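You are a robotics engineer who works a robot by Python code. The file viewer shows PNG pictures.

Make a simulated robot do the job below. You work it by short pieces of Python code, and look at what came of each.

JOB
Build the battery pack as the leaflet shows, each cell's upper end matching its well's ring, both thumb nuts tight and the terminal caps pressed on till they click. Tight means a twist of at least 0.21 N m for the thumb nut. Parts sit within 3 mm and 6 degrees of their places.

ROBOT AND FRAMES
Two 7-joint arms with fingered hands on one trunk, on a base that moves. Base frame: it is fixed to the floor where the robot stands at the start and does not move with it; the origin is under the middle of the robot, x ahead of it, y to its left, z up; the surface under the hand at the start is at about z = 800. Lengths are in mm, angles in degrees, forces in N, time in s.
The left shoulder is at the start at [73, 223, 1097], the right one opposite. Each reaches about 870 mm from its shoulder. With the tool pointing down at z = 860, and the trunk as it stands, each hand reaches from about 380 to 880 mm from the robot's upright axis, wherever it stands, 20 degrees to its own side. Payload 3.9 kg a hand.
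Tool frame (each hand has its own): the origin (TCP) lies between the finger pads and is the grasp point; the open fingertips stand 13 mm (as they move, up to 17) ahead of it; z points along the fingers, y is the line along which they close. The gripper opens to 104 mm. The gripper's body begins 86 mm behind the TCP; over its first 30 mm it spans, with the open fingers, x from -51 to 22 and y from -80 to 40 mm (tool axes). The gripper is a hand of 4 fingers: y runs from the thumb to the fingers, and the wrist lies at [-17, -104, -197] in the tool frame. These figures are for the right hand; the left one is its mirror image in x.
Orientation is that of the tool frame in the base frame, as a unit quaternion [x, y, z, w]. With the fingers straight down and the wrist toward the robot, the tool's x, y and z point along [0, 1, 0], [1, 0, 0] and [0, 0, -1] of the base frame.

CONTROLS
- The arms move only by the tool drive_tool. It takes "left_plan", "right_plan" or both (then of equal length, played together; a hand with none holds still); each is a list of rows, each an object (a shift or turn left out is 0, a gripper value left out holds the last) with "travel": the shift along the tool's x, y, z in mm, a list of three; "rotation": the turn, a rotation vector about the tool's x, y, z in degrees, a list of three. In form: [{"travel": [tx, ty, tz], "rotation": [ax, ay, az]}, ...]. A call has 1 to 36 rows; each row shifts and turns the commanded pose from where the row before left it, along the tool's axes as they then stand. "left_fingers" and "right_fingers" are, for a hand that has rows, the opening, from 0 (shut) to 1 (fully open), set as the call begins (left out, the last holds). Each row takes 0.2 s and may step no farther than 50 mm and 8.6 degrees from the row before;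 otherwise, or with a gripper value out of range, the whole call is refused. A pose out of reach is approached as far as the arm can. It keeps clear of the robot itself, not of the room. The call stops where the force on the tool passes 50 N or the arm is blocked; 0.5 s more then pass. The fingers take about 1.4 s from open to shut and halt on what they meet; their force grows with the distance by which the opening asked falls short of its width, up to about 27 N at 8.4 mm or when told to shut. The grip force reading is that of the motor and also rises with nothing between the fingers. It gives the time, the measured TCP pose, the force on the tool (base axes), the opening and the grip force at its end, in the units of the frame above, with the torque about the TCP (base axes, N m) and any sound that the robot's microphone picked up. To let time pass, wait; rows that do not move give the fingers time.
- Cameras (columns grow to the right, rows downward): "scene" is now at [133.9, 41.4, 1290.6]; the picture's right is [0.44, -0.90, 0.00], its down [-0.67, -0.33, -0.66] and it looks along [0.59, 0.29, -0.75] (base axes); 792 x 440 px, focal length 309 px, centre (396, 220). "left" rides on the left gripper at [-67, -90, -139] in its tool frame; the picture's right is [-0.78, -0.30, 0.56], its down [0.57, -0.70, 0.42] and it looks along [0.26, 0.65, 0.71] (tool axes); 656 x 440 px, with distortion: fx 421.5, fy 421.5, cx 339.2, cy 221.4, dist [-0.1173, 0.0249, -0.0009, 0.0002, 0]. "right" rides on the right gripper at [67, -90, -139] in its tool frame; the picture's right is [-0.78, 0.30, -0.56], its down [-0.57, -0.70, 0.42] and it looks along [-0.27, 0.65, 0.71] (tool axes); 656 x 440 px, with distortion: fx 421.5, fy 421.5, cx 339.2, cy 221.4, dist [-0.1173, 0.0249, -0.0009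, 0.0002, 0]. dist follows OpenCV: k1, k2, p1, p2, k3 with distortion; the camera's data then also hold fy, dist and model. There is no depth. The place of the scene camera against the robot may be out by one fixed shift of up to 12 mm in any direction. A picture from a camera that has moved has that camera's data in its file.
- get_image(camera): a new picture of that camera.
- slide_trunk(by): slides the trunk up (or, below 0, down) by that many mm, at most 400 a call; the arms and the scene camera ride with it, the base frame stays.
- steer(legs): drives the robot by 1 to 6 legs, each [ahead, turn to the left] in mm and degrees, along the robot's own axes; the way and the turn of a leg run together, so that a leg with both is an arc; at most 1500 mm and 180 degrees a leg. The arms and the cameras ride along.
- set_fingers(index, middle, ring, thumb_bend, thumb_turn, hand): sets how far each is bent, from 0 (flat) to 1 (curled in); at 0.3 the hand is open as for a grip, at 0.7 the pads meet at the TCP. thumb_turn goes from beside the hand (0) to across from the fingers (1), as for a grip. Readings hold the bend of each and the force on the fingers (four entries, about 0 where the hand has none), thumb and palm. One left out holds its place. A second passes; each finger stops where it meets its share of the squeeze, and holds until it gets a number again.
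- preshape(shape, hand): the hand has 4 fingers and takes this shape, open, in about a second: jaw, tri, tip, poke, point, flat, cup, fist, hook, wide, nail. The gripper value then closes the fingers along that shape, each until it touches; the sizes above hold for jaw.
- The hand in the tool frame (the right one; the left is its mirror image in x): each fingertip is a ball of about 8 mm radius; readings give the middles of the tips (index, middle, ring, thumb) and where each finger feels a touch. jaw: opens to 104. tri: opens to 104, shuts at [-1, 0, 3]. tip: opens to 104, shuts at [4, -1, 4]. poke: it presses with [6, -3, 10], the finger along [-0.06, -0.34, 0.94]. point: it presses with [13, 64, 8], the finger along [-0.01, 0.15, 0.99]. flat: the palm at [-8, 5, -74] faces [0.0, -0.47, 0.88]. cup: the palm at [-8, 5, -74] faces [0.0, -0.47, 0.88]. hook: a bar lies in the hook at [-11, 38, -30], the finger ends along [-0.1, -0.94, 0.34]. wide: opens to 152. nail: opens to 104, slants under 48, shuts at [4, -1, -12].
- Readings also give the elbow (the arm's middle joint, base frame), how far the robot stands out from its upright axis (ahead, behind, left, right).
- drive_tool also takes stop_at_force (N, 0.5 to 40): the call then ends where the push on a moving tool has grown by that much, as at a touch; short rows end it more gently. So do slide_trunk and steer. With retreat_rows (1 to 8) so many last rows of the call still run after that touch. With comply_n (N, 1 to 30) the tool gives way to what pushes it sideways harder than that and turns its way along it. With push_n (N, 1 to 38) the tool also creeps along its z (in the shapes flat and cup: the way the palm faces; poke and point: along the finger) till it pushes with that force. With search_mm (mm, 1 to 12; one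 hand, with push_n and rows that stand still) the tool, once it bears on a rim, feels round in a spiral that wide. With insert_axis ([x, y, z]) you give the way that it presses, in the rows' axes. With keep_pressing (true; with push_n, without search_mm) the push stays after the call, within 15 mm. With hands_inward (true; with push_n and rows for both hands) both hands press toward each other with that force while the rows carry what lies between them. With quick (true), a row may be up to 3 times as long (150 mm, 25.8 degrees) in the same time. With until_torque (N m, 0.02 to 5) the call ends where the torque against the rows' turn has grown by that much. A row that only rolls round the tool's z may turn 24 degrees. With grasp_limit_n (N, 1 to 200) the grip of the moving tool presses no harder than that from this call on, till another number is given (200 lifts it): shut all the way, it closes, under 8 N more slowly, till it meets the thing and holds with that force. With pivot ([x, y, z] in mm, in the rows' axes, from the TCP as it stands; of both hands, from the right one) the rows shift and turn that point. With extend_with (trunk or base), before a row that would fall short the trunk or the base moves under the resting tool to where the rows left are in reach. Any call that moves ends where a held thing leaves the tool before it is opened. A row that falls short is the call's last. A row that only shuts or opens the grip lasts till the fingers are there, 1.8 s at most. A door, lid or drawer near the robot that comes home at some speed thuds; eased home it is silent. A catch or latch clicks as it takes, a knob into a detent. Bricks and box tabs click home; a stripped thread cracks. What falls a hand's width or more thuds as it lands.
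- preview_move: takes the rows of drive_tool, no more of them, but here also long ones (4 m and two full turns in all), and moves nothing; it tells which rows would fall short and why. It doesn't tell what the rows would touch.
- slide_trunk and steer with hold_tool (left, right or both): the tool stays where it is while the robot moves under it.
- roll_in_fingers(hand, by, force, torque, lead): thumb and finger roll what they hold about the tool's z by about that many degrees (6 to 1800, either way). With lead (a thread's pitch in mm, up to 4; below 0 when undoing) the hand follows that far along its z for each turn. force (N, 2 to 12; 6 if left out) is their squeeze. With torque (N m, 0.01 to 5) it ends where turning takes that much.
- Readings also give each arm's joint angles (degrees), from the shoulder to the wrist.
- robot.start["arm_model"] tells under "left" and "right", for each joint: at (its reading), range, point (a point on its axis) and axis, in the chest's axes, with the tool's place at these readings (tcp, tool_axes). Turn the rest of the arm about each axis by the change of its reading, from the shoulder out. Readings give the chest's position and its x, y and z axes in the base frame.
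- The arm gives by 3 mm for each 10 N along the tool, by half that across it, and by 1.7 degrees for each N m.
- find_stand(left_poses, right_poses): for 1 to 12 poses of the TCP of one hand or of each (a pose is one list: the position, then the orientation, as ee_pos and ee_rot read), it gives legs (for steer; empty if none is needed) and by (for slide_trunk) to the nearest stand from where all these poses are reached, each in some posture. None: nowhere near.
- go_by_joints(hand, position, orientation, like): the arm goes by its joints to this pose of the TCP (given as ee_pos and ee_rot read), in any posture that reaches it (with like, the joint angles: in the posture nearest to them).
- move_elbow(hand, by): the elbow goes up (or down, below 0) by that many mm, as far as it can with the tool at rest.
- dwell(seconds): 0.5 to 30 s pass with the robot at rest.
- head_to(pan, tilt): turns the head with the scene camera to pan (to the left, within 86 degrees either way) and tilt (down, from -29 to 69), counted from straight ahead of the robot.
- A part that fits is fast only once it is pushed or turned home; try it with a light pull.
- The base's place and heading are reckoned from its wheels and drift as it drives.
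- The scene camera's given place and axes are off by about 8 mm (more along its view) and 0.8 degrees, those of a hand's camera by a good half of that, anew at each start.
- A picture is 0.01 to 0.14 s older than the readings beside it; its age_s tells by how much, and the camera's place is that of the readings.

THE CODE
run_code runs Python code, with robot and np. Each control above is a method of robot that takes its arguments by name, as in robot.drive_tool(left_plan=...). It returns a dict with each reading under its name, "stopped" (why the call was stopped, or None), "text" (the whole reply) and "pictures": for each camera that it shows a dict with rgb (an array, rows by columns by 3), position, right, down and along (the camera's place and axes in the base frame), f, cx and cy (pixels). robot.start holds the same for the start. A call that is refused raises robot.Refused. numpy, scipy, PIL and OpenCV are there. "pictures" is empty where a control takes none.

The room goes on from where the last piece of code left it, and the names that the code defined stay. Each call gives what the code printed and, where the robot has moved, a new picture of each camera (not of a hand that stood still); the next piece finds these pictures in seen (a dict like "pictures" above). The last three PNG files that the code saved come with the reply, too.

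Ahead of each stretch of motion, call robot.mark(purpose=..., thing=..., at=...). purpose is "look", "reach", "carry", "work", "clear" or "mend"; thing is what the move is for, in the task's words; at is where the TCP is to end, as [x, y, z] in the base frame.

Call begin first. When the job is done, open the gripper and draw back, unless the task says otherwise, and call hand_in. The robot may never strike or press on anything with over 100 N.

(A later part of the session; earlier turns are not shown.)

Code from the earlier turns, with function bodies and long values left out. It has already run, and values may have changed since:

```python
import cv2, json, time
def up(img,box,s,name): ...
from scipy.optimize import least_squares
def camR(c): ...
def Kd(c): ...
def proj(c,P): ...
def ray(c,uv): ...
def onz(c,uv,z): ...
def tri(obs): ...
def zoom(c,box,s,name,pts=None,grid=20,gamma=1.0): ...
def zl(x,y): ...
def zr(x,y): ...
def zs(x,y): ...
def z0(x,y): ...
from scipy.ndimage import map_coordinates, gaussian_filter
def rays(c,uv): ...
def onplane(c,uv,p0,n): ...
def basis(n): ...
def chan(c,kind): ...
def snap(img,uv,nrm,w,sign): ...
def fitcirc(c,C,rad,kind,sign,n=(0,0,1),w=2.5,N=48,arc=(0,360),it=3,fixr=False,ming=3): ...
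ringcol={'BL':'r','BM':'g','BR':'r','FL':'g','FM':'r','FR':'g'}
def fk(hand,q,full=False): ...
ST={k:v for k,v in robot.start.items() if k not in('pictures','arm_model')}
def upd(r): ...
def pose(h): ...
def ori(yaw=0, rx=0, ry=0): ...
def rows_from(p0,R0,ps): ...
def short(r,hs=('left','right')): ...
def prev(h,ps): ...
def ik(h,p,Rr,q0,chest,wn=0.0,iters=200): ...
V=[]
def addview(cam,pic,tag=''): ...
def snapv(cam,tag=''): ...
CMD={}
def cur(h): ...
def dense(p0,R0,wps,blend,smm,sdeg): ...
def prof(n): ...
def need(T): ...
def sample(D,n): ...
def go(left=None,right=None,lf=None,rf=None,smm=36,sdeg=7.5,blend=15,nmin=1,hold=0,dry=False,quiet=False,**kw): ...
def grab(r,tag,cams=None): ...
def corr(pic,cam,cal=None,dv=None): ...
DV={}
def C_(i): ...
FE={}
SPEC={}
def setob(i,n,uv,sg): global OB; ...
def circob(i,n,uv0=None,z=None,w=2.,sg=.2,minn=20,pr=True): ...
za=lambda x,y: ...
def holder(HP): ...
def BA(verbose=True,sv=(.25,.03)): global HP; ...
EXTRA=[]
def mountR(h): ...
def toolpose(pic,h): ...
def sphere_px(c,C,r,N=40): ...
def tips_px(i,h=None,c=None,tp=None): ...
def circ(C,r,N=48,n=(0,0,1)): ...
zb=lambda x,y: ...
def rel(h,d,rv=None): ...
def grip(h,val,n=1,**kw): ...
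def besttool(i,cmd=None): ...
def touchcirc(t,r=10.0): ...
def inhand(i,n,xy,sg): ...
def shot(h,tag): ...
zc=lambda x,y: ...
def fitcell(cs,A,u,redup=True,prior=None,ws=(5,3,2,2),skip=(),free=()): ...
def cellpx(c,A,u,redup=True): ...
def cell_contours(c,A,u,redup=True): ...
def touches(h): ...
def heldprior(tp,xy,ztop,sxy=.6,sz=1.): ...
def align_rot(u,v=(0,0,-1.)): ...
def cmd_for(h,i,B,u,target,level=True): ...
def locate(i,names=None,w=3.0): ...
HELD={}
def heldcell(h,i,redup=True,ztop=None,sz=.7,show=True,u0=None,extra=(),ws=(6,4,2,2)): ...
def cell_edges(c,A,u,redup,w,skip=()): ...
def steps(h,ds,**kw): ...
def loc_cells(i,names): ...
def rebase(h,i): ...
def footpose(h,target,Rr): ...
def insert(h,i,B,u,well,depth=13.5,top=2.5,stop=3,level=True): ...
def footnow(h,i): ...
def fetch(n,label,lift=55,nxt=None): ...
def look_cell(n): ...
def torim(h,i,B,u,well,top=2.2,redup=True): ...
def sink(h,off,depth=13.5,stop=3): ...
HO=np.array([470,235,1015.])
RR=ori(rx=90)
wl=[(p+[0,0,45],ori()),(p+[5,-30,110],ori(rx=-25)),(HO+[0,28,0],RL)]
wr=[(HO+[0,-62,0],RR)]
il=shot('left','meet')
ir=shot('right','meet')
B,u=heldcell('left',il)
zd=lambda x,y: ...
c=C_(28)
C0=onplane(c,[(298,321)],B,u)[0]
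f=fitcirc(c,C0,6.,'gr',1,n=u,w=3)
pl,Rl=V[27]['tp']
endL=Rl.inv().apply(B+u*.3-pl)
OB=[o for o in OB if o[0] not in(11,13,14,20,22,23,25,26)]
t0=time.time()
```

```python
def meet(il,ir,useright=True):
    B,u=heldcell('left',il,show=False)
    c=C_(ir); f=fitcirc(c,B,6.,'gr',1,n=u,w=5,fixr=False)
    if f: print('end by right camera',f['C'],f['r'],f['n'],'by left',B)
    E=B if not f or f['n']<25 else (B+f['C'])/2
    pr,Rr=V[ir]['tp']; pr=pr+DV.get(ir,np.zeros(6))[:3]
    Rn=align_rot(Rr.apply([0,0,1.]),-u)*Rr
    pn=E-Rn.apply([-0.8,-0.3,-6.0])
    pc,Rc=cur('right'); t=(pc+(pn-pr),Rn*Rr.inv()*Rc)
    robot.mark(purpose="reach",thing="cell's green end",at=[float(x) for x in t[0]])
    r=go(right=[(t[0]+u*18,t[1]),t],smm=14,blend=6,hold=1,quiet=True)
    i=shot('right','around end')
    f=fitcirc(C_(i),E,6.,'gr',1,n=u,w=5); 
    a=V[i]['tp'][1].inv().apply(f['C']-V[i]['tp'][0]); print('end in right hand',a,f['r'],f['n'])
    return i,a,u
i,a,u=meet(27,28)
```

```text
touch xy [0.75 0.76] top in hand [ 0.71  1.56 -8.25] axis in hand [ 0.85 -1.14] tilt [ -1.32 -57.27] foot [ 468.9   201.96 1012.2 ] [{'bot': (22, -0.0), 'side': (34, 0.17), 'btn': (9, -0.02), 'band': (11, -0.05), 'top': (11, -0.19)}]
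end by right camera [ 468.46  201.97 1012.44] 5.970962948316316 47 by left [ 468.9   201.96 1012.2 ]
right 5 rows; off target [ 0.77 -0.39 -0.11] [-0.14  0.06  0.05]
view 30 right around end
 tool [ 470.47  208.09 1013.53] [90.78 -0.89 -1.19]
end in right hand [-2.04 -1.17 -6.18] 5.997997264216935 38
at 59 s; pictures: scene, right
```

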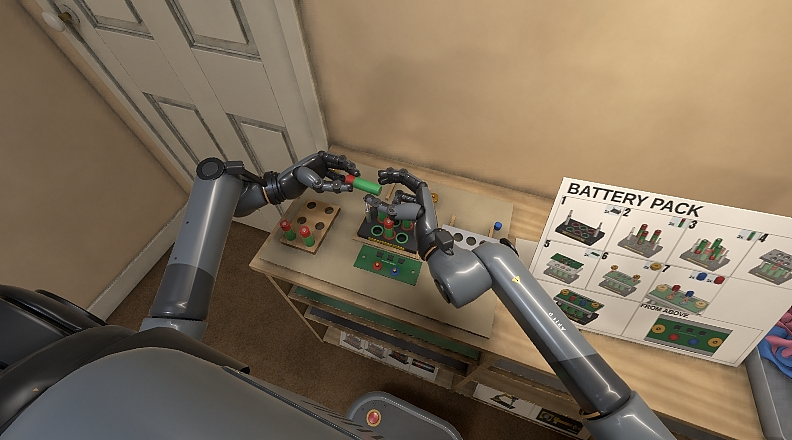

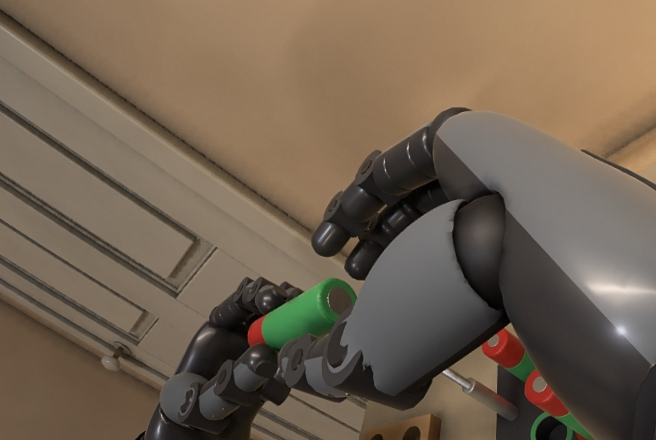

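```python
d=V[i]['tp'][1].apply([a[0]+.8,a[1]+.3,0])*.8
r=steps('right',[d]+[[0,0,0]]*6,right_fingers=0.0,grasp_limit_n=15)
short(r,['left'])
```

```text
off target [ 0.97  0.38 -0.02]
t 61.2 stopped: None
  right [470.2, 208.6, 1012.4] rot [90.86  0.07 -1.32] F [-0.4, -0.2, 0.1] T [0.01, 0.0, 0.05] w 13.3 gf 14.7
    tips [[7.8, 12.2, 3.4], [-10.7, 12.1, 4.3], [-31.2, -6.9, -55.2], [0.4, -19.1, 2.9]] ff [2.3, 1.9, 0.1, 0.0, 4.5, 0.0] q [18.6, 17.9, -47.8, 94.1, -165.0, 1.6, -78.8] elbow [188.4, -283.5, 1019.2]
  | left_touch: [[-5.9, 8.9, 4.3], [8.3, 8.0, 3.8], -, [-0.3, -9.2, 3.6]]
  | right_touch: [[5.0, 6.5, 4.2], [-6.8, 7.1, 4.2], -, [-1.3, -13.4, 2.7]]
  | right joints allow a turn about the tool's z of: [210.0, -130.0]
  chest [-0.3, 0.8, 1277.3]
t 61.2 stopped: None
  left [469.1, 263.6, 1012.4] rot [-90.    -0.46   0.  ] F [0.7, -0.3, -0.5] T [0.02, -0.01, 0.06] w 11.9 gf 15.0
    tips [[-8.5, 14.0, 3.9], [11.6, 11.9, 4.1], [29.9, -4.8, -62.9], [-0.5, -15.2, 2.8]] ff [7.1, 8.6, 0.1, 0.0, 13.9, 0.1] q [-11.0, 19.0, 23.5, 106.0, 108.5, -72.9, 12.8] elbow [38.6, 327.8, 1006.9]
  | left_touch: [[-5.9, 8.9, 4.3], [8.3, 8.0, 3.8], -, [-0.3, -9.2, 3.6]]
  | right_touch: [[5.0, 6.5, 4.2], [-6.8, 7.1, 4.2], -, [-1.3, -13.4, 2.7]]
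  | right joints allow a turn about the tool's z of: [210.0, -130.0]
  chest [-0.3, 0.8, 1277.3]
at 61 s; pictures: scene, right
```

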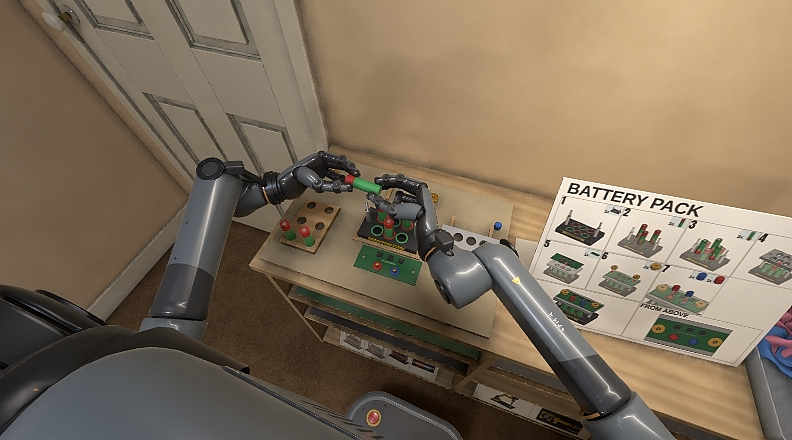

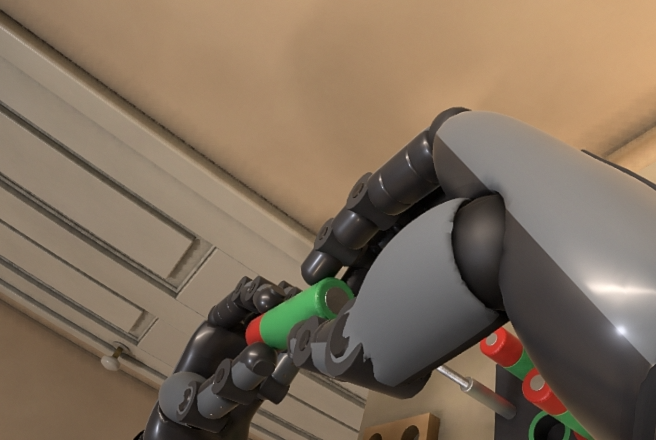

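```python
i=shot('right','both hold'); il=shot('left','both hold'); isn=snapv('scene','both hold')
p,Rt=V[i]['tp']; c=C_(i)
G=[]
for y in range(0,61,10):
    for z in range(-50,11,10): G.append(p+Rt.apply([9,y,z]))
zoom(c,(260,130,440,320),6,'a.png',pts=proj(c,G),gamma=.6)
zoom(C_(isn),(300,140,470,240),7,'b.png',pts=proj(C_(isn),[p+Rt.apply([0,y,z]) for y in range(-60,61,20) for z in range(-60,21,20)]),gamma=.6)
print(proj(c,[p+Rt.apply([9,0,0]),p+Rt.apply([9,60,0]),p+Rt.apply([9,0,-50])]))
print(proj(C_(isn),[p,p+Rt.apply([0,60,0]),p+Rt.apply([0,0,-60])]))
```

```text
view 31 right both hold
 tool [ 469.91  208.16 1012.8 ] [90.81 -1.02 -1.11]
view 32 left both hold
 tool [ 469.43  263.63 1013.2 ] [-89.71  -0.13  -0.27]
view 33 scene both hold
[[311.38 288.7 ]
 [351.62 193.1 ]
 [389.67 242.38]]
[[377.23 188.78]
 [390.59 167.48]
 [406.74 199.24]]
at 61 s; pictures: a.png, b.png
```

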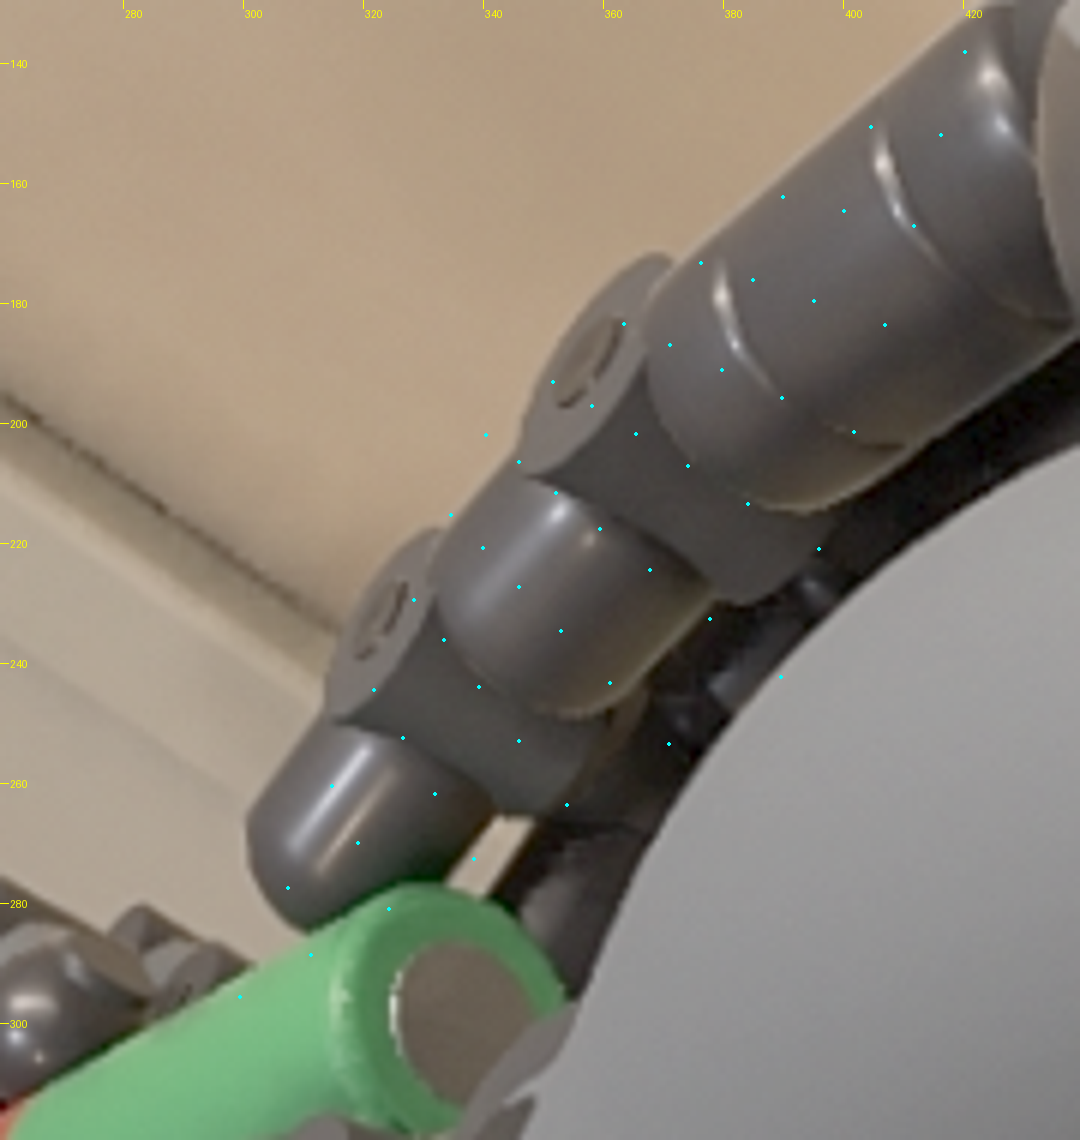

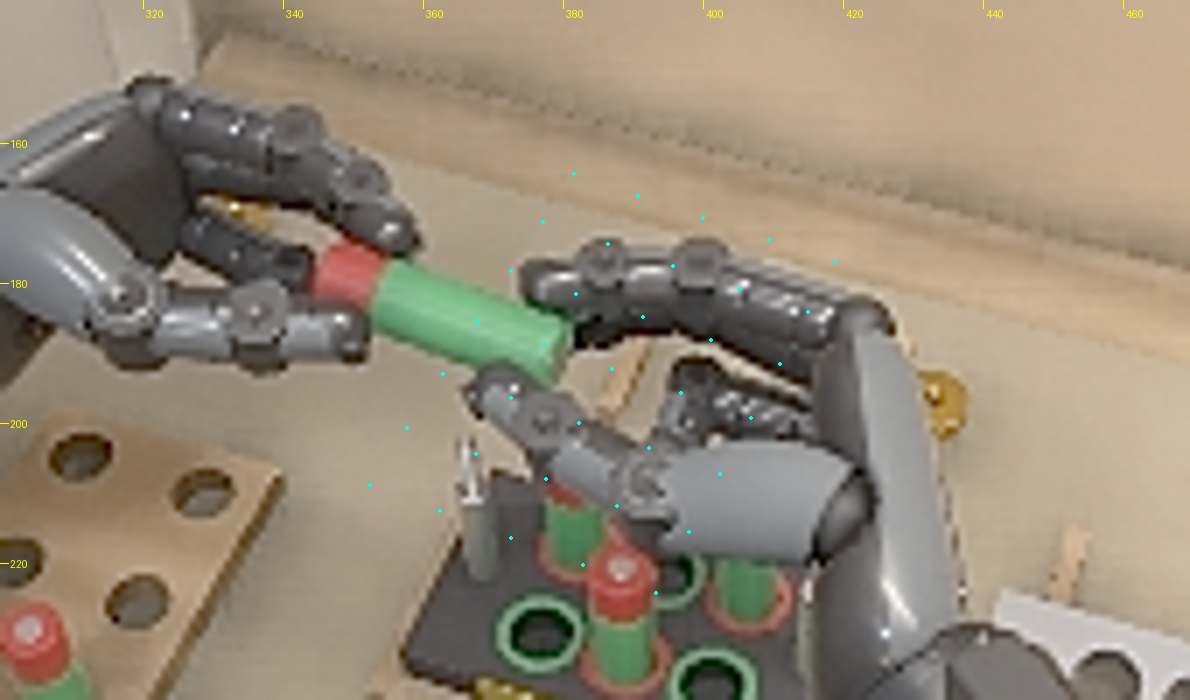

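```python
r=grip('right',0,n=2)
if ST['right_finger forces'][3 if False else 4]>9:
    robot.mark(purpose="clear",thing="cell, now in the right hand",at=[470.,310.,1013.])
    r=grip('left',0.34); short(r,['right'])
    i=shot('right','holds'); il=shot('left','let go')
    def cell_contours2(c,A,u,redup=True):
        out=_cc(c,A,u,redup)
        if not redup:
            e1,e2,_=basis(u)
            for th in np.linspace(0,2*np.pi,16,endpoint=False):
                n=np.cos(th)*e1+np.sin(th)*e2; t=-np.sin(th)*e1+np.cos(th)*e2
                out.append(('disc',A-u*.2+6.0*n,t,A-u*.2,'d'))
        return out
    _cc=cell_contours; cell_contours=cell_contours2
    def cell_edges(c,A,u,redup,w,skip=()):
        ct=cell_contours(c,A,u,redup)
        P=np.array([x[1] for x in ct]); uv=proj(c,P); tg=proj(c,P+np.array([x[2] for x in ct])*.1)-uv
        nr=np.c_[tg[:,1],-tg[:,0]]; nr/=np.linalg.norm(nr,axis=1)[:,None]
        nr*=np.sign(((uv-proj(c,[x[3] for x in ct]))*nr).sum(1))[:,None]
        a=c['rgb'].astype(float); rg=a[...,0]-a[...,1]; red=(a[...,0]-a[...,1])/(a[...,0]+a[...,1]+15)
        col=np.array([x[4] for x in ct]); kd=np.array([x[0] for x in ct]); isr=(col=='r')|(col=='d')
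        full=(kd=='band')|(kd=='btn')|(kd=='disc')
        er,sr,okr=snap(np.maximum(rg,0),uv,nr,w,-1); eg,sg_,okg=snap(np.minimum(rg,0),uv,nr,w,1)
        er2,sr2,okr2=snap(rg,uv,nr,w,-1); eg2,sg2,okg2=snap(rg,uv,nr,w,1)
        er[full],sr[full],okr[full],eg[full],sg_[full],okg[full]=er2[full],sr2[full],okr2[full],eg2[full],sg2[full],okg2[full]
        e=np.where(isr[:,None],er,eg); s=np.where(isr,sr,sg_); ok=np.where(isr,okr,okg)&(s>2.)
        ins=map_coordinates(red,(e-nr*2.5)[:,::-1].T,order=1,mode='nearest'); outs=map_coordinates(red,(e+nr*2.5)[:,::-1].T,order=1,mode='nearest')
        ok&=np.where(col=='r',ins>.25,np.where(col=='g',ins<-.09,np.where(col=='d',outs<-.09,(abs(ins)<.2)&(outs>.25))))
        ok&=np.array([x[0] not in skip for x in ct])
        return e,nr,ok,[x[0] for x in ct]
    HELD['right']=(np.array([-1,-2.5,-6.2]),np.array([0,0,1.]))
    B,u=heldcell('right',i,redup=False,extra=(il,))
```

```text
t 62.0 stopped: None
  right [470.1, 208.8, 1012.4] rot [90.92  0.01 -1.37] F [0.3, -0.1, 0.4] T [0.03, -0.02, -0.02] w 11.7 gf 14.7
    tips [[8.6, 11.5, 4.1], [-11.2, 10.9, 3.9], [-30.4, -6.8, -62.1], [0.3, -17.9, 1.2]] ff [7.0, 7.6, 0.0, 0.0, 14.1, 0.1] q [18.6, 17.9, -47.8, 94.1, -165.0, 1.7, -78.9] elbow [188.4, -283.5, 1019.2]
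  | left_touch: [[-5.7, 9.2, 3.5], [8.0, 7.9, 4.0], -, [-0.1, -10.2, 3.4]]
  | right_touch: [[5.1, 6.1, 3.8], [-8.5, 5.8, 4.1], -, [-1.3, -11.7, 3.2]]
  | right joints allow a turn about the tool's z of: [210.0, -130.0]
  chest [-0.3, 0.8, 1277.3]
t 63.6 stopped: None
  left [469.2, 263.5, 1012.6] rot [-90.    -0.46   0.  ] F [-0.3, -0.7, 0.0] T [-0.04, 0.01, -0.01] w 33.8 gf 0.0
    tips [[-9.3, 24.4, 4.1], [10.4, 24.9, 4.0], [29.7, -6.8, -54.3], [-0.1, -26.3, 2.4]] ff [0.0, 0.1, 0.1, 0.0, 0.0, 0.1] q [-11.0, 19.0, 23.5, 106.1, 108.5, -72.9, 12.9] elbow [38.6, 327.8, 1006.9]
  | right_touch: [[4.9, 6.0, 3.8], [-8.2, 5.7, 4.0], -, [-0.8, -11.5, 2.8]]
  | left joints allow a turn about the tool's z of: [90.0, -160.0]
  chest [-0.3, 0.8, 1277.3]
t 63.6 stopped: None
  right [470.2, 207.9, 1014.3] rot [90.86  0.07 -1.32] F [-1.1, 1.1, -0.5] T [-0.02, 0.04, 0.02] w 11.7 gf 15.0
    tips [[8.6, 11.5, 4.1], [-11.2, 10.9, 3.9], [-29.7, -4.6, -63.6], [0.3, -17.9, 1.2]] ff [6.7, 7.7, 0.0, 0.0, 14.1, 0.0] q [18.6, 17.9, -47.8, 94.1, -165.0, 1.8, -78.8] elbow [188.4, -283.5, 1019.2]
  | right_touch: [[4.9, 6.0, 3.8], [-8.2, 5.7, 4.0], -, [-0.8, -11.5, 2.8]]
  | left joints allow a turn about the tool's z of: [90.0, -160.0]
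  chest [-0.3, 0.8, 1277.3]
view 34 right holds
 tool [ 469.65  208.27 1013.38] [90.69 -0.91 -1.18]
view 35 left let go
 tool [ 469.52  263.54 1013.32] [-89.74  -0.15  -0.25]
 touch xy [-1.48 -1.62] top in hand [-1.39 -0.29 -5.53] axis in hand [-0.02 -1.12] tilt [ 0.2  57.29] foot [ 469.47  272.26 1012.75] [{'disc': (11, -0.12), 'bot': (22, -0.01), 'side': (27, -0.14), 'band': (22, 0.05), 'top': (11, 0.27)}, {'bot': (7, -0.51), 'side': (29, 0.26), 'top': (7, -0.98)}]
at 64 s; pictures: scene, left, a.png
```

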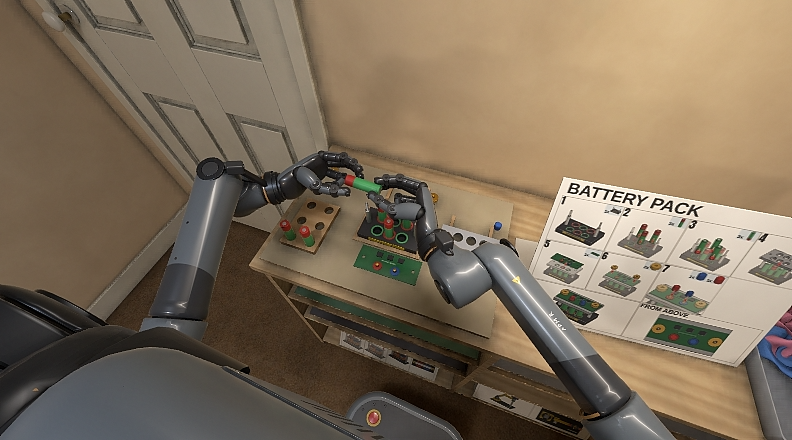

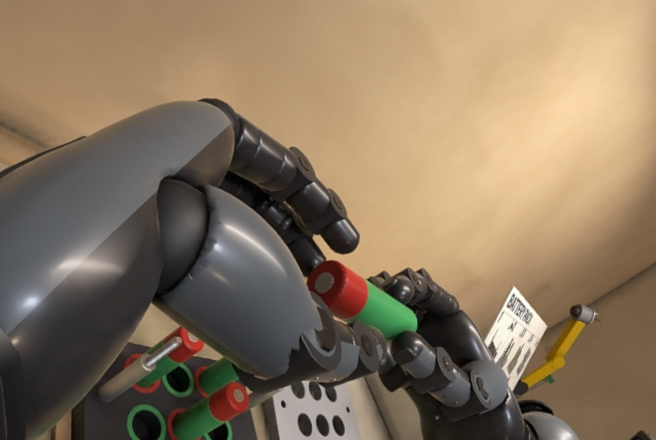

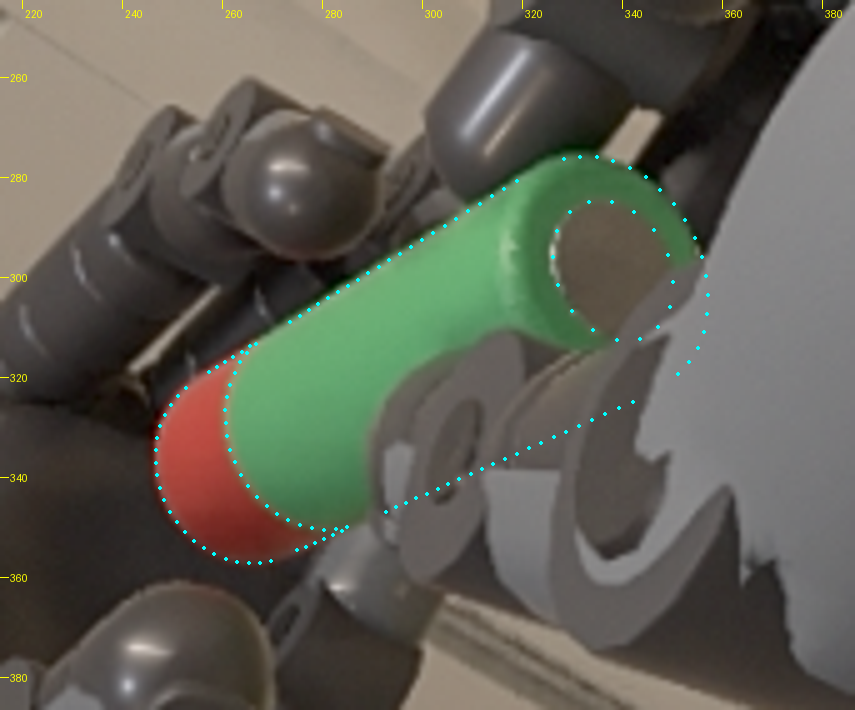

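```python
def upright(h,yaw):
    R0=ori(yaw=yaw); return align_rot(R0.apply(HELD[h][1]))*R0
def part(well,yaw,nxt,dry=False):
    pl,Rl=cur('left'); pr,Rr=cur('right')
    hov=footpose('right',FE[well]+[0,0,8],upright('right',yaw))
    wr=[(pr+[0,-22,0],Rr),(np.r_[hov[0][:2],985],hov[1]),hov]
    if nxt:
        g=FE[nxt]+[0.,-0.5,-10.]
        wl=[(pl+[0,40,0],Rl),(g+[15,-5,85],ori(rx=-8)),(g+[0,0,40],ori()),(g,ori())]
    else: wl=nxt_park(pl,Rl)
    return go(left=wl,right=wr,blend=16,hold=1,dry=dry)
CMD['right']=(V[34]['tp'][0],CMD['right'][1])
PS=part('wFL',3,'c6',dry=True)
for a,b in zip(PS['left'],PS['right']): print(a[0],b[0],b[0]+b[1].apply([0,0,64]))
```

```text
17 rows; every row is in reach
left fingertips at the last pose, as now bent (base frame): [[421.0, 402.0, 867.0], [421.0, 422.0, 867.0], [389.0, 441.0, 924.0], [369.0, 411.0, 867.0]]
right fingertips at the last pose, as now bent (base frame): [[499.0, 238.0, 899.0], [500.0, 219.0, 899.0], [483.0, 199.0, 967.0], [470.0, 229.0, 901.0]]
[ 470.    276.51 1015.  ] [ 469.68  194.39 1013.33] [ 471.2   258.37 1014.27]
[ 469.12  303.13 1014.13] [ 470.77  188.85 1011.67] [ 472.13  252.64 1006.68]
[ 464.13  313.48 1009.17] [ 472.25  192.26 1009.42] [473.42 254.92 996.45]
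[ 459.14  322.39 1004.21] [ 473.74  195.66 1007.16] [474.74 256.2  986.43]
[454.15 331.3  999.25] [ 475.22  199.07 1004.91] [476.09 256.52 976.73]
[449.16 340.21 994.29] [ 476.7   202.47 1002.66] [477.47 255.93 967.48]
[444.17 349.12 989.33] [ 478.18  205.87 1000.4 ] [478.89 254.49 958.79]
[439.17 358.04 984.37] [479.67 209.28 998.15] [480.35 252.28 950.75]
[434.18 366.95 979.41] [481.15 212.68 995.9 ] [481.84 249.39 943.47]
[429.19 375.86 974.45] [482.63 216.09 993.64] [483.38 245.91 937.02]
[424.2  384.77 969.49] [484.11 219.49 991.39] [484.94 241.96 931.47]
[419.21 393.68 964.53] [485.6  222.9  989.14] [486.55 237.66 926.87]
[414.2  402.59 959.52] [487.08 226.3  986.89] [488.18 233.12 923.26]
[405.59 408.92 938.45] [488.31 229.13 973.19] [489.56 229.27 909.21]
[397.16 411.73 905.98] [488.32 229.15 938.5 ] [489.57 229.23 874.51]
[396.84 411.84 883.47] [488.32 229.15 915.37] [489.57 229.23 851.38]
[396.84 411.84 872.21] [488.32 229.15 903.81] [489.57 229.23 839.82]
[396.84 411.84 872.21] [488.32 229.15 903.81] [489.57 229.23 839.82]
at 64 s; pictures: scene
```

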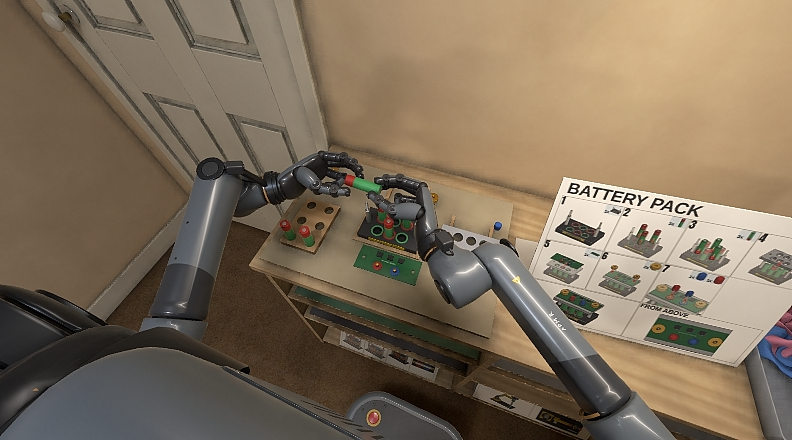

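```python
def part(well,yaw,nxt,dry=False):
    pl,Rl=cur('left'); pr,Rr=cur('right')
    hov=footpose('right',FE[well]+[0,0,8],upright('right',yaw))
    wr=[(pr+[0,-22,0],Rr),(np.r_[hov[0][:2],985],hov[1]),hov]
    if nxt:
        g=FE[nxt]+[0.,-0.5,-10.]
        wl=[(pl+[0,40,0],Rl),(g+[8,-3,85],ori(rx=-5)),(g+[0,0,45],ori()),(g,ori())]
    else: wl=nxt_park(pl,Rl)
    if not dry: robot.mark(purpose="carry",thing="green-up cell to its green well",at=[float(hov[0][0]),float(hov[0][1]),888.])
    return go(left=wl,right=wr,blend=14,smm=26,hold=1,dry=dry)
r=part('wFL',3,'c6')
i=shot('right','hover FL'); locate(i,['wFL','wFR','wBM','pFM','pBL','pBR']); B,u=heldcell('right',i,redup=False); print('foot - well',B-FE['wFL'])
```

```text
left 18 rows; off target [-0.34 -1.44 -3.31] [-0.08 -0.41 -0.16]
right 18 rows; off target [-1.42  1.75 -1.51] [ 0.12 -0.01  0.16]
t 67.7 stopped: None
  left [396.5, 410.4, 868.9] rot [-0.08 -0.41 -0.16] F [0.1, -0.5, -0.4] T [0.0, 0.04, -0.01] w 33.8 gf 0.0
    tips [[-9.3, 24.4, 4.1], [10.4, 24.9, 4.0], [29.7, -6.8, -54.3], [-0.1, -26.3, 2.4]] ff [0.0, 0.0, 0.0, 0.0, 0.0, 0.1] q [-31.5, 35.8, 6.5, 125.1, 31.9, -54.7, 7.6] elbow [-60.5, 386.5, 1070.2]
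  right [486.9, 230.9, 902.3] rot [ 0.13 -1.14  3.16] F [-0.1, 0.2, -0.2] T [0.03, -0.01, 0.0] w 11.4 gf 14.9
    tips [[8.6, 11.5, 4.1], [-10.4, 9.2, 3.7], [-29.7, -4.6, -63.6], [0.3, -17.9, 1.2]] ff [7.3, 7.6, 0.1, 0.0, 13.7, 0.2] q [77.1, -1.6, -81.1, 64.4, -143.0, 74.0, -92.6] elbow [349.6, -118.0, 1205.9]
  | right_touch: [[5.9, 6.1, 3.7], [-8.7, 5.9, 3.5], -, [-1.6, -11.4, 3.0]]
  | left joints allow a turn about the tool's z of: [200.0, -50.0]
  | right joints allow a turn about the tool's z of: [20.0, -60.0]
  chest [0.6, -0.0, 1277.5]
view 36 right hover FL
 tool [487.09 230.03 902.99] [ 0.07 -1.02  3.02]
 located by ['wFR'] [-0.55  0.18 -0.35  0.01  0.02 -0.01] cost 0.8
 touch xy [-1.31 -1.12] top in hand [-1.85 -0.29 -4.73] axis in hand [ 0.91 -1.32] tilt [-0.35  0.94] foot [485.84 229.48 837.87] [{'disc': (11, -0.64), 'bot': (22, -0.13), 'side': (28, 0.53), 'band': (22, 0.16), 'top': (10, 0.23)}]
foot - well [-2.16  1.75  6.05]
at 68 s; pictures: scene, right, left, a.png
```

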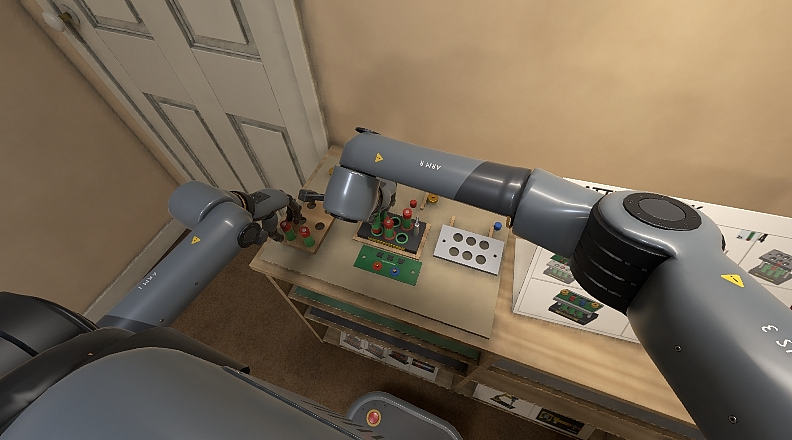

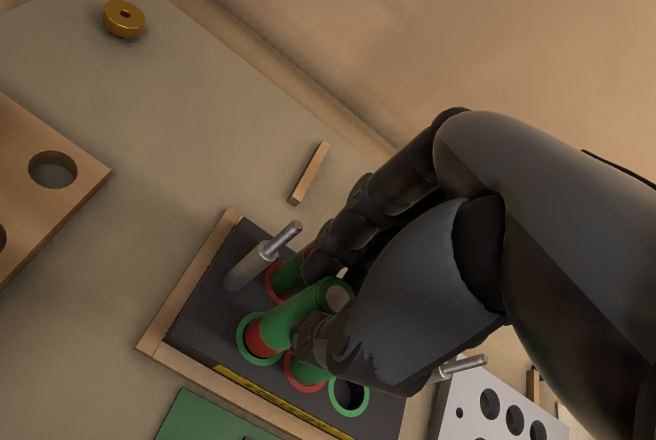

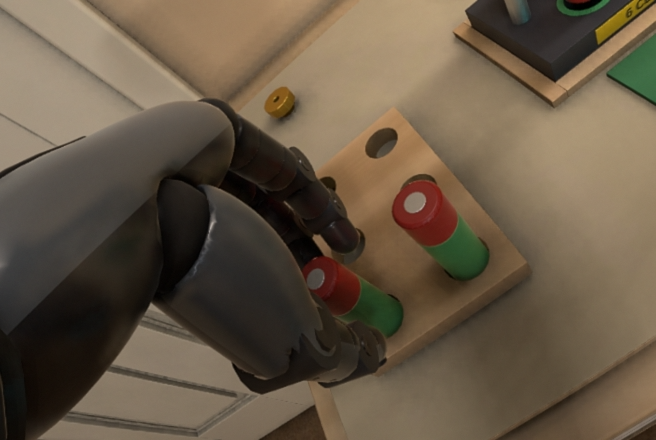

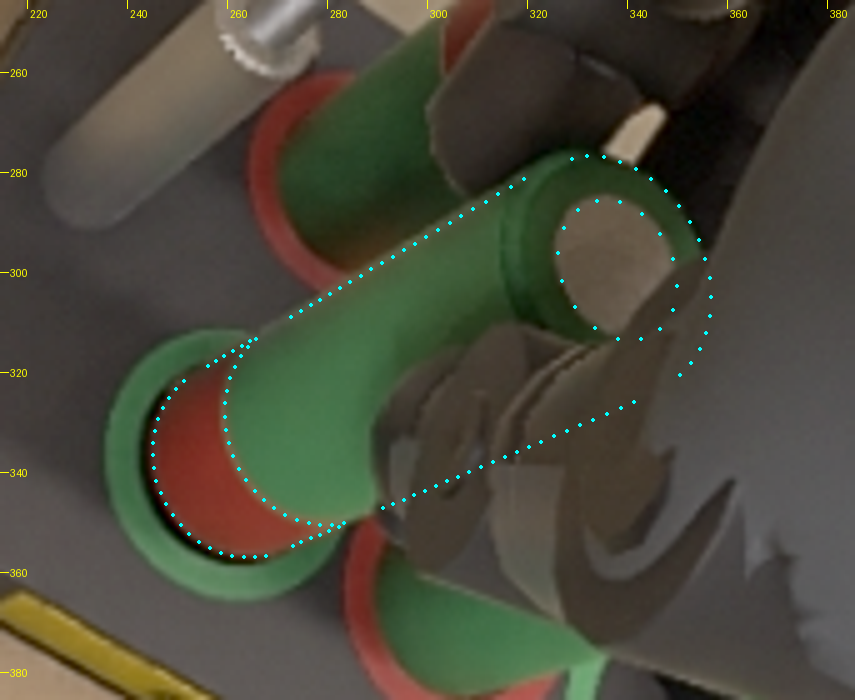

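```python
def ring_arcs(c,k,w=2.5,N=72):
    a=c['rgb'].astype(float); col=ringcol[k]; img=a[...,0] if col=='r' else a[...,1]
    hue=(a[...,0]-a[...,1])/(a[...,0]+a[...,1]+15); lum=a.max(2); out=[]
    for rad,sg in((11.1,1),(14.92,-1)):
        P=circ(FE['w'+k],rad,N); uv=proj(c,P); nr=proj(c,circ(FE['w'+k],rad+.1,N))-uv
        tg=np.roll(uv,-1,0)-np.roll(uv,1,0); n2=np.c_[tg[:,1],-tg[:,0]]; n2/=np.linalg.norm(n2,axis=1)[:,None]; n2*=np.sign((n2*nr).sum(1))[:,None]
        e,s,ok=snap(img,uv,n2,w,sg)
        g=lambda im,d:map_coordinates(im,(e+n2*d)[:,::-1].T,order=1,mode='nearest')
        hin,hout=g(hue,2.5*sg),g(hue,-3*sg)
        ok&=(s>4)&((hin>.22) if col=='r' else (hin<-.1))&((np.abs(hout)<.1)|(g(lum,-3*sg)<.35*g(lum,2.5*sg)))&(g(img,-3*sg)<.7*g(img,2.5*sg))
        out+= [(k,rad,j/N*2*np.pi,e[j],n2[j]) for j in range(N) if ok[j]]
    return out
def arcP(A,F): return np.array([F['w'+k]+[rad*np.cos(t),rad*np.sin(t),0] for k,rad,t,_,_ in A])
ARC={}
def locate2(i,ks=None,pr=True):
    DV[i]=np.zeros(6)
    for w in(3.5,2,1.5):
        c=C_(i); A=sum([ring_arcs(c,k,w) for k in (ks or ringcol)],[])
        if len(A)<15: print('few arcs'); return
        P=arcP(A,FE); E=np.array([a[3] for a in A]); Nn=np.array([a[4] for a in A])
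        def f(x):
            d=((proj(corr(V[i]['pic'],V[i]['cam'],None,x),P)-E)*Nn).sum(1)/.6; return np.r_[d/(1+d*d)**.35,x/np.repeat((.6,.06),3)]
        so=least_squares(f,DV[i]); DV[i]=so.x
    d=((proj(C_(i),P)-E)*Nn).sum(1); good=np.abs(d)<.7; ARC[i]=[a for a,g_ in zip(A,good) if g_]
    if pr: print(' arcs',{k:sum(a[0]==k for a in ARC[i]) for k in ringcol},'dv',DV[i],'med',round(float(np.median(np.abs(d))),2))
locate2(36); locate2(28); locate2(34); locate2(30)
def arcterm(i,step=3):
    A=ARC[i][::step]; E=np.array([a[3] for a in A]); Nn=np.array([a[4] for a in A])
    def f(cal,F,dv): return ((proj(corr(V[i]['pic'],V[i]['cam'],cal,dv[i]),arcP(A,F))-E)*Nn).sum(1)/.4
    return f
zoom(C_(36),(130,190,500,440),3,'a.png',pts=np.vstack([[a[3] for a in ARC[36]],proj(C_(36),[FE[n] for n in('studL','studR','plhL','plh1','plh4','frFL','frBL','pcbBL')])]),gamma=.6)
```

```text
arcs {'BL': 39, 'BM': 0, 'BR': 0, 'FL': 46, 'FM': 35, 'FR': 86} dv [-0.17 -0.69 -1.58  0.03  0.01 -0.01] med 0.14
 arcs {'BL': 33, 'BM': 68, 'BR': 0, 'FL': 26, 'FM': 33, 'FR': 21} dv [ 0.05  0.32  0.09  0.01  0.01 -0.07] med 0.12
 arcs {'BL': 0, 'BM': 0, 'BR': 0, 'FL': 50, 'FM': 3, 'FR': 0} dv [ 0.2   0.55  0.37  0.03 -0.01  0.  ] med 0.11
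 arcs {'BL': 0, 'BM': 0, 'BR': 0, 'FL': 47, 'FM': 2, 'FR': 0} dv [ 0.16  0.9   0.52  0.05 -0.01  0.01] med 0.14
at 68 s; pictures: a.png
```

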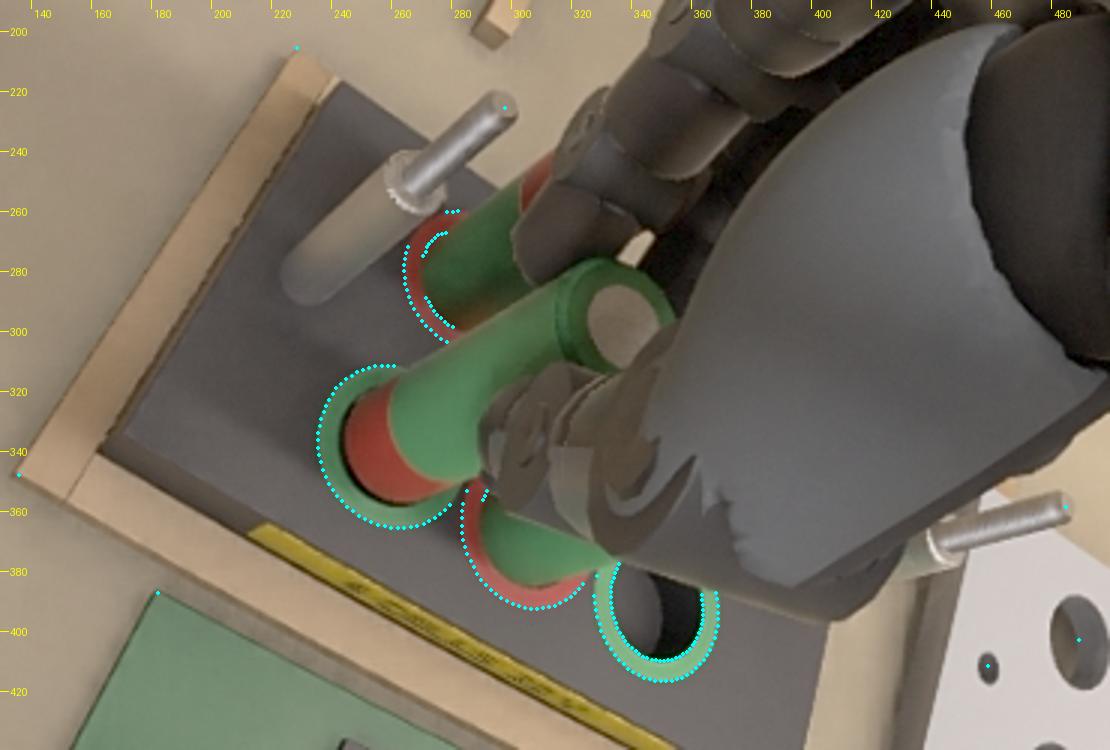

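```python
ze=lambda x,y:(130+x/3-.5,190+y/3-.5)
setob(36,'studL',ze(505,107),.8); setob(36,'studR',ze(1066,507),.8); setob(36,'plhL',ze(988,668),.4); setob(36,'plh1',ze(1079,642),.6); setob(36,'frFL',ze(15,473),.6); setob(36,'frBL',ze(296,48),.6); setob(36,'pcbBL',ze(157,592),.6)
EXTRA.append(arcterm(36)); EXTRA.append(arcterm(28,6))
OB=[o for o in OB if o[0] not in(15,16,17,18,21,24) and o[1] not in('pBL','pBR')]
BA(False,sv=(.45,.05)); print(DV[36],{n:FE[n] for n in('frFL','frBL','pcbBL','plhL','plh1')})
for j in(34,): locate2(j)
HELD['right']=(np.array([-1.4,-.3,-5.8]),np.radians([0,-1.1,57.3]))
B,u=heldcell('right',34,redup=False,extra=(35,),sz=1,show=False); zt=HELD['right'][0][2]
B,u=heldcell('right',36,redup=False,ztop=zt,sz=.25,show=False); print('foot - well',B-FE['wFL'])
```

```text
cost 48.8 n 371
scene [ 2.82 -0.72  3.95 -0.47 -0.17  0.43  6.24 -4.   -1.88]
left [-1.02  5.75 -2.84 -0.05 -0.01 -0.2 ] sd [0.51 0.49 0.48 0.07 0.07 0.07]
right [ 3.98  1.77 -0.54 -0.13  0.32 -0.17] sd [0.64 0.66 0.57 0.1  0.09 0.07]
HP [509.04 198.15 832.01   2.97  38.07  31.05  60.01  73.48  45.2 ] sd [0.59 0.41 0.38 0.07 0.08 0.05 0.13 0.23 0.35]
[-0.04 -0.12 -0.47  0.01  0.01  0.01] {'frFL': array([452.46, 279.17, 817.42]), 'frBL': array([553.07, 285.19, 822.24]), 'pcbBL': array([449.21, 248.48, 815.19]), 'plhL': array([525.31,  72.28, 827.58]), 'plh1': array([545.71,  44.31, 829.53])}
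 arcs {'BL': 0, 'BM': 0, 'BR': 0, 'FL': 49, 'FM': 3, 'FR': 0} dv [ 0.46  0.13  0.27  0.01 -0.02 -0.01] med 0.1
 touch xy [-1.31 -1.12] top in hand [-2.02  0.49 -3.52] axis in hand [ 0.18 -1.27] tilt [ 0.05 57.29] foot [ 470.57  274.38 1012.64] [{'disc': (11, -0.16), 'bot': (22, 0.01), 'side': (27, -0.23), 'band': (22, 0.0), 'top': (11, 0.09)}, {'bot': (5, -0.63), 'side': (31, 1.03), 'top': (9, -0.49)}]
 touch xy [-1.31 -1.12] top in hand [-2.21 -0.03 -3.49] axis in hand [ 1.03 -1.22] tilt [-0.25  1.06] foot [486.76 228.98 836.53] [{'disc': (11, -0.65), 'bot': (22, -0.12), 'side': (28, 0.55), 'band': (22, 0.15), 'top': (10, 0.17)}]
foot - well [-1.66  0.82  4.52]
at 68 s; pictures: none, as the robot has not moved
```

```python
ZT={'right':-5.8}
B,u=heldcell('right',36,redup=False,ztop=ZT['right'],sz=.1,show=False); print('foot - well',B-FE['wFL'])
def torim(h,i,B,u,wn,top=2.2,redup=True):
    t=cmd_for(h,i,B,u,FE[wn]+[0,0,top])
    r=go(**{h:[t]},smm=6,sdeg=2,hold=1,quiet=True)
    return check(h,wn,redup)
def check(h,wn,redup,show=False):
    i=shot(h,'rim '+wn); locate2(i); B,u=heldcell(h,i,redup=redup,ztop=ZT[h],sz=.1,show=show,ws=(3,2,2)); off=B-FE[wn]; print('foot - well',off)
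    return i,B,u,off
i,B,u,off=torim('right',36,B,u,'wFL',redup=False)
```

```text
touch xy [-1.31 -1.12] top in hand [-1.37 -1.64 -5.74] axis in hand [ 0.79 -0.51] tilt [0.47 0.86] foot [485.94 229.5  838.75] [{'disc': (11, -0.66), 'bot': (22, -0.2), 'side': (28, 0.57), 'band': (22, 0.25), 'top': (10, 0.42)}]
foot - well [-2.47  1.33  6.74]
right 3 rows; off target [-0.22  0.62 -1.54] [ 0.24 -0.09  0.23]
view 37 right rim wFL
 tool [490.86 229.22 898.04] [-0.55 -0.72  3.06]
 arcs {'BL': 37, 'BM': 0, 'BR': 0, 'FL': 68, 'FM': 36, 'FR': 89} dv [-0.78 -0.    0.17 -0.    0.01  0.02] med 0.13
 touch xy [-1.49 -1.96] top in hand [-1.08 -1.54 -5.76] axis in hand [ 0.39 -0.59] tilt [ 0.12 -0.17] foot [488.68 227.9  834.46] [{'disc': (11, -0.36), 'bot': (22, -0.08), 'side': (26, 0.59), 'band': (22, 0.15), 'top': (10, 0.51)}]
foot - well [ 0.26 -0.26  2.45]
at 69 s; pictures: scene, right
```

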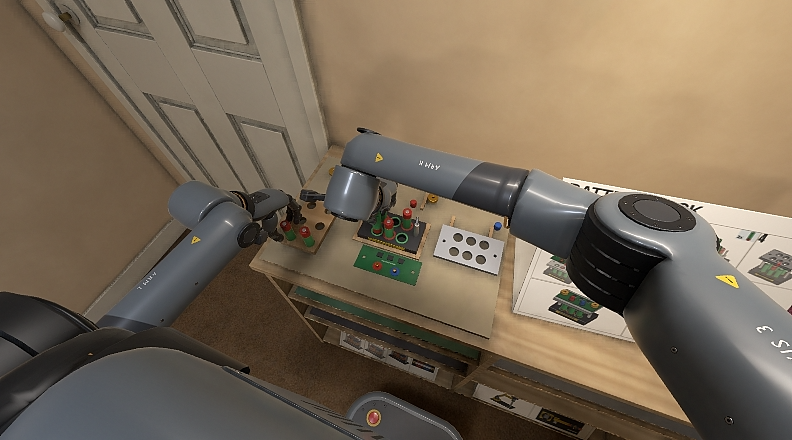

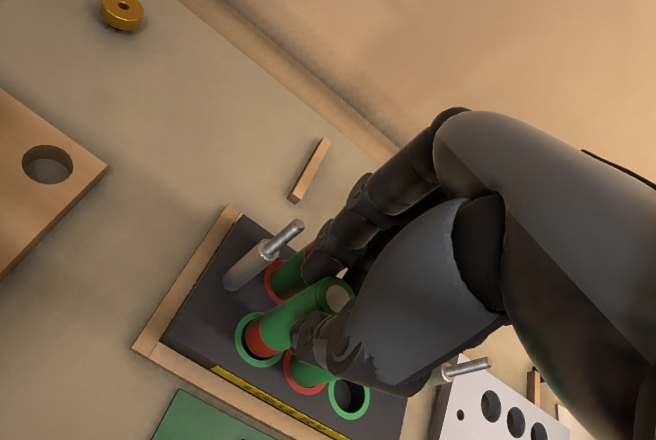

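```python
r=sink('right',np.array([0,0,off[2]]),depth=8)
i,B,u,off=check('right','wFL',False)
```

```text
off target [-1.32  1.12 -0.19]
t 70.3 stopped: None
  right [490.0, 229.9, 888.6] rot [-0.66 -0.31  3.24] F [-1.4, -0.9, -0.7] T [0.03, 0.01, -0.01] w 10.5 gf 14.9
    tips [[8.6, 11.5, 4.1], [-10.4, 9.2, 3.7], [-29.8, -4.3, -64.9], [1.5, -17.8, 3.2]] ff [7.4, 7.6, 0.0, 0.1, 13.9, 0.1] q [76.3, -3.2, -81.6, 60.8, -142.7, 72.7, -94.1] elbow [343.6, -112.1, 1201.3]
  | right_touch: [[5.0, 6.6, 3.7], [-8.0, 6.1, 4.0], -, [0.2, -11.6, 3.4]]
  | right joints allow a turn about the tool's z of: [20.0, -60.0]
  chest [0.3, -0.1, 1277.5]
view 38 right rim wFL
 tool [490.22 229.52 888.97] [-0.78 -0.34  3.04]
 arcs {'BL': 40, 'BM': 0, 'BR': 0, 'FL': 56, 'FM': 31, 'FR': 85} dv [-0.36  0.13  0.59 -0.01 -0.01  0.02] med 0.14
 touch xy [-1.17 -1.45] top in hand [-0.7  -1.79 -5.76] axis in hand [-0.14  0.09] tilt [ 0.46 -0.91] foot [488.63 227.84 825.83] [{'disc': (9, -0.37), 'bot': (3, 1.45), 'side': (24, 0.33), 'band': (22, -0.04), 'top': (10, 0.72)}]
foot - well [ 0.21 -0.33 -6.18]
at 70 s; pictures: scene, right
```

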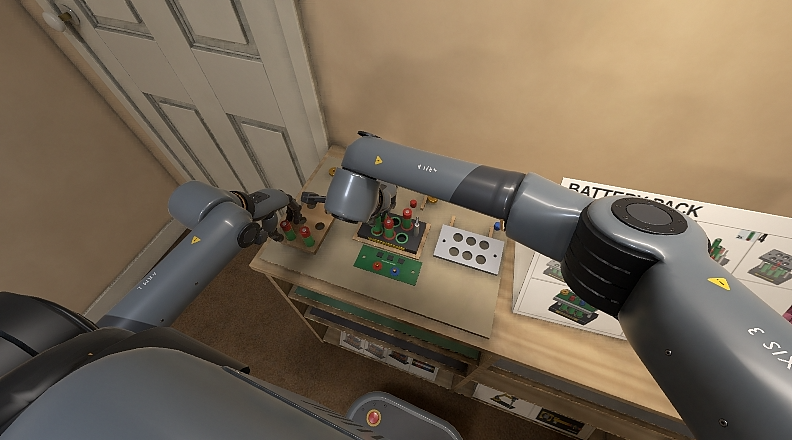

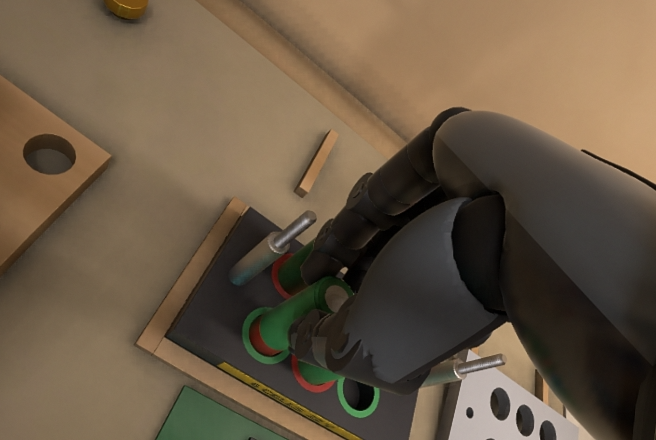

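```python
robot.mark(purpose="clear",thing="green-up cell in the near left well",at=[489.,229.,935.])
r=steps('right',[[-.8,0,-1.2],[-.5,0,-.5],[0,0,0],[0,0,0],[0,0,0]],right_fingers=0.2)
i=shot('right','released FL')
zoom(C_(i),(200,200,440,440),4,'a.png',gamma=.6)
il,a=look_cell('c6')
```

```text
off target [ 0.58  1.52 -1.19]
t 71.4 stopped: None
  right [490.6, 230.3, 885.9] rot [-0.66 -0.31  3.24] F [0.4, 0.2, 0.4] T [0.03, -0.03, 0.0] w 18.2 gf 0.1
    tips [[7.6, 15.0, 4.2], [-11.1, 14.8, 3.8], [-29.8, -4.3, -64.9], [0.0, -22.7, 3.5]] ff [0.0, 0.4, 0.0, 0.0, 0.1, 0.1] q [76.1, -3.3, -81.8, 60.7, -142.9, 72.5, -93.9] elbow [342.7, -110.3, 1198.9]
  | right joints allow a turn about the tool's z of: [20.0, -60.0]
  chest [0.5, -0.0, 1277.5]
view 39 right released FL
 tool [489.31 230.29 886.35] [-0.73 -0.33  3.03]
view 40 left at c6
 tool [396.43 411.   870.22] [-0.04 -0.38 -0.01]
c6 in hand [  2.48   2.4  -12.52] 4.57349065873496 48
at 71 s; pictures: scene, right, a.png
```

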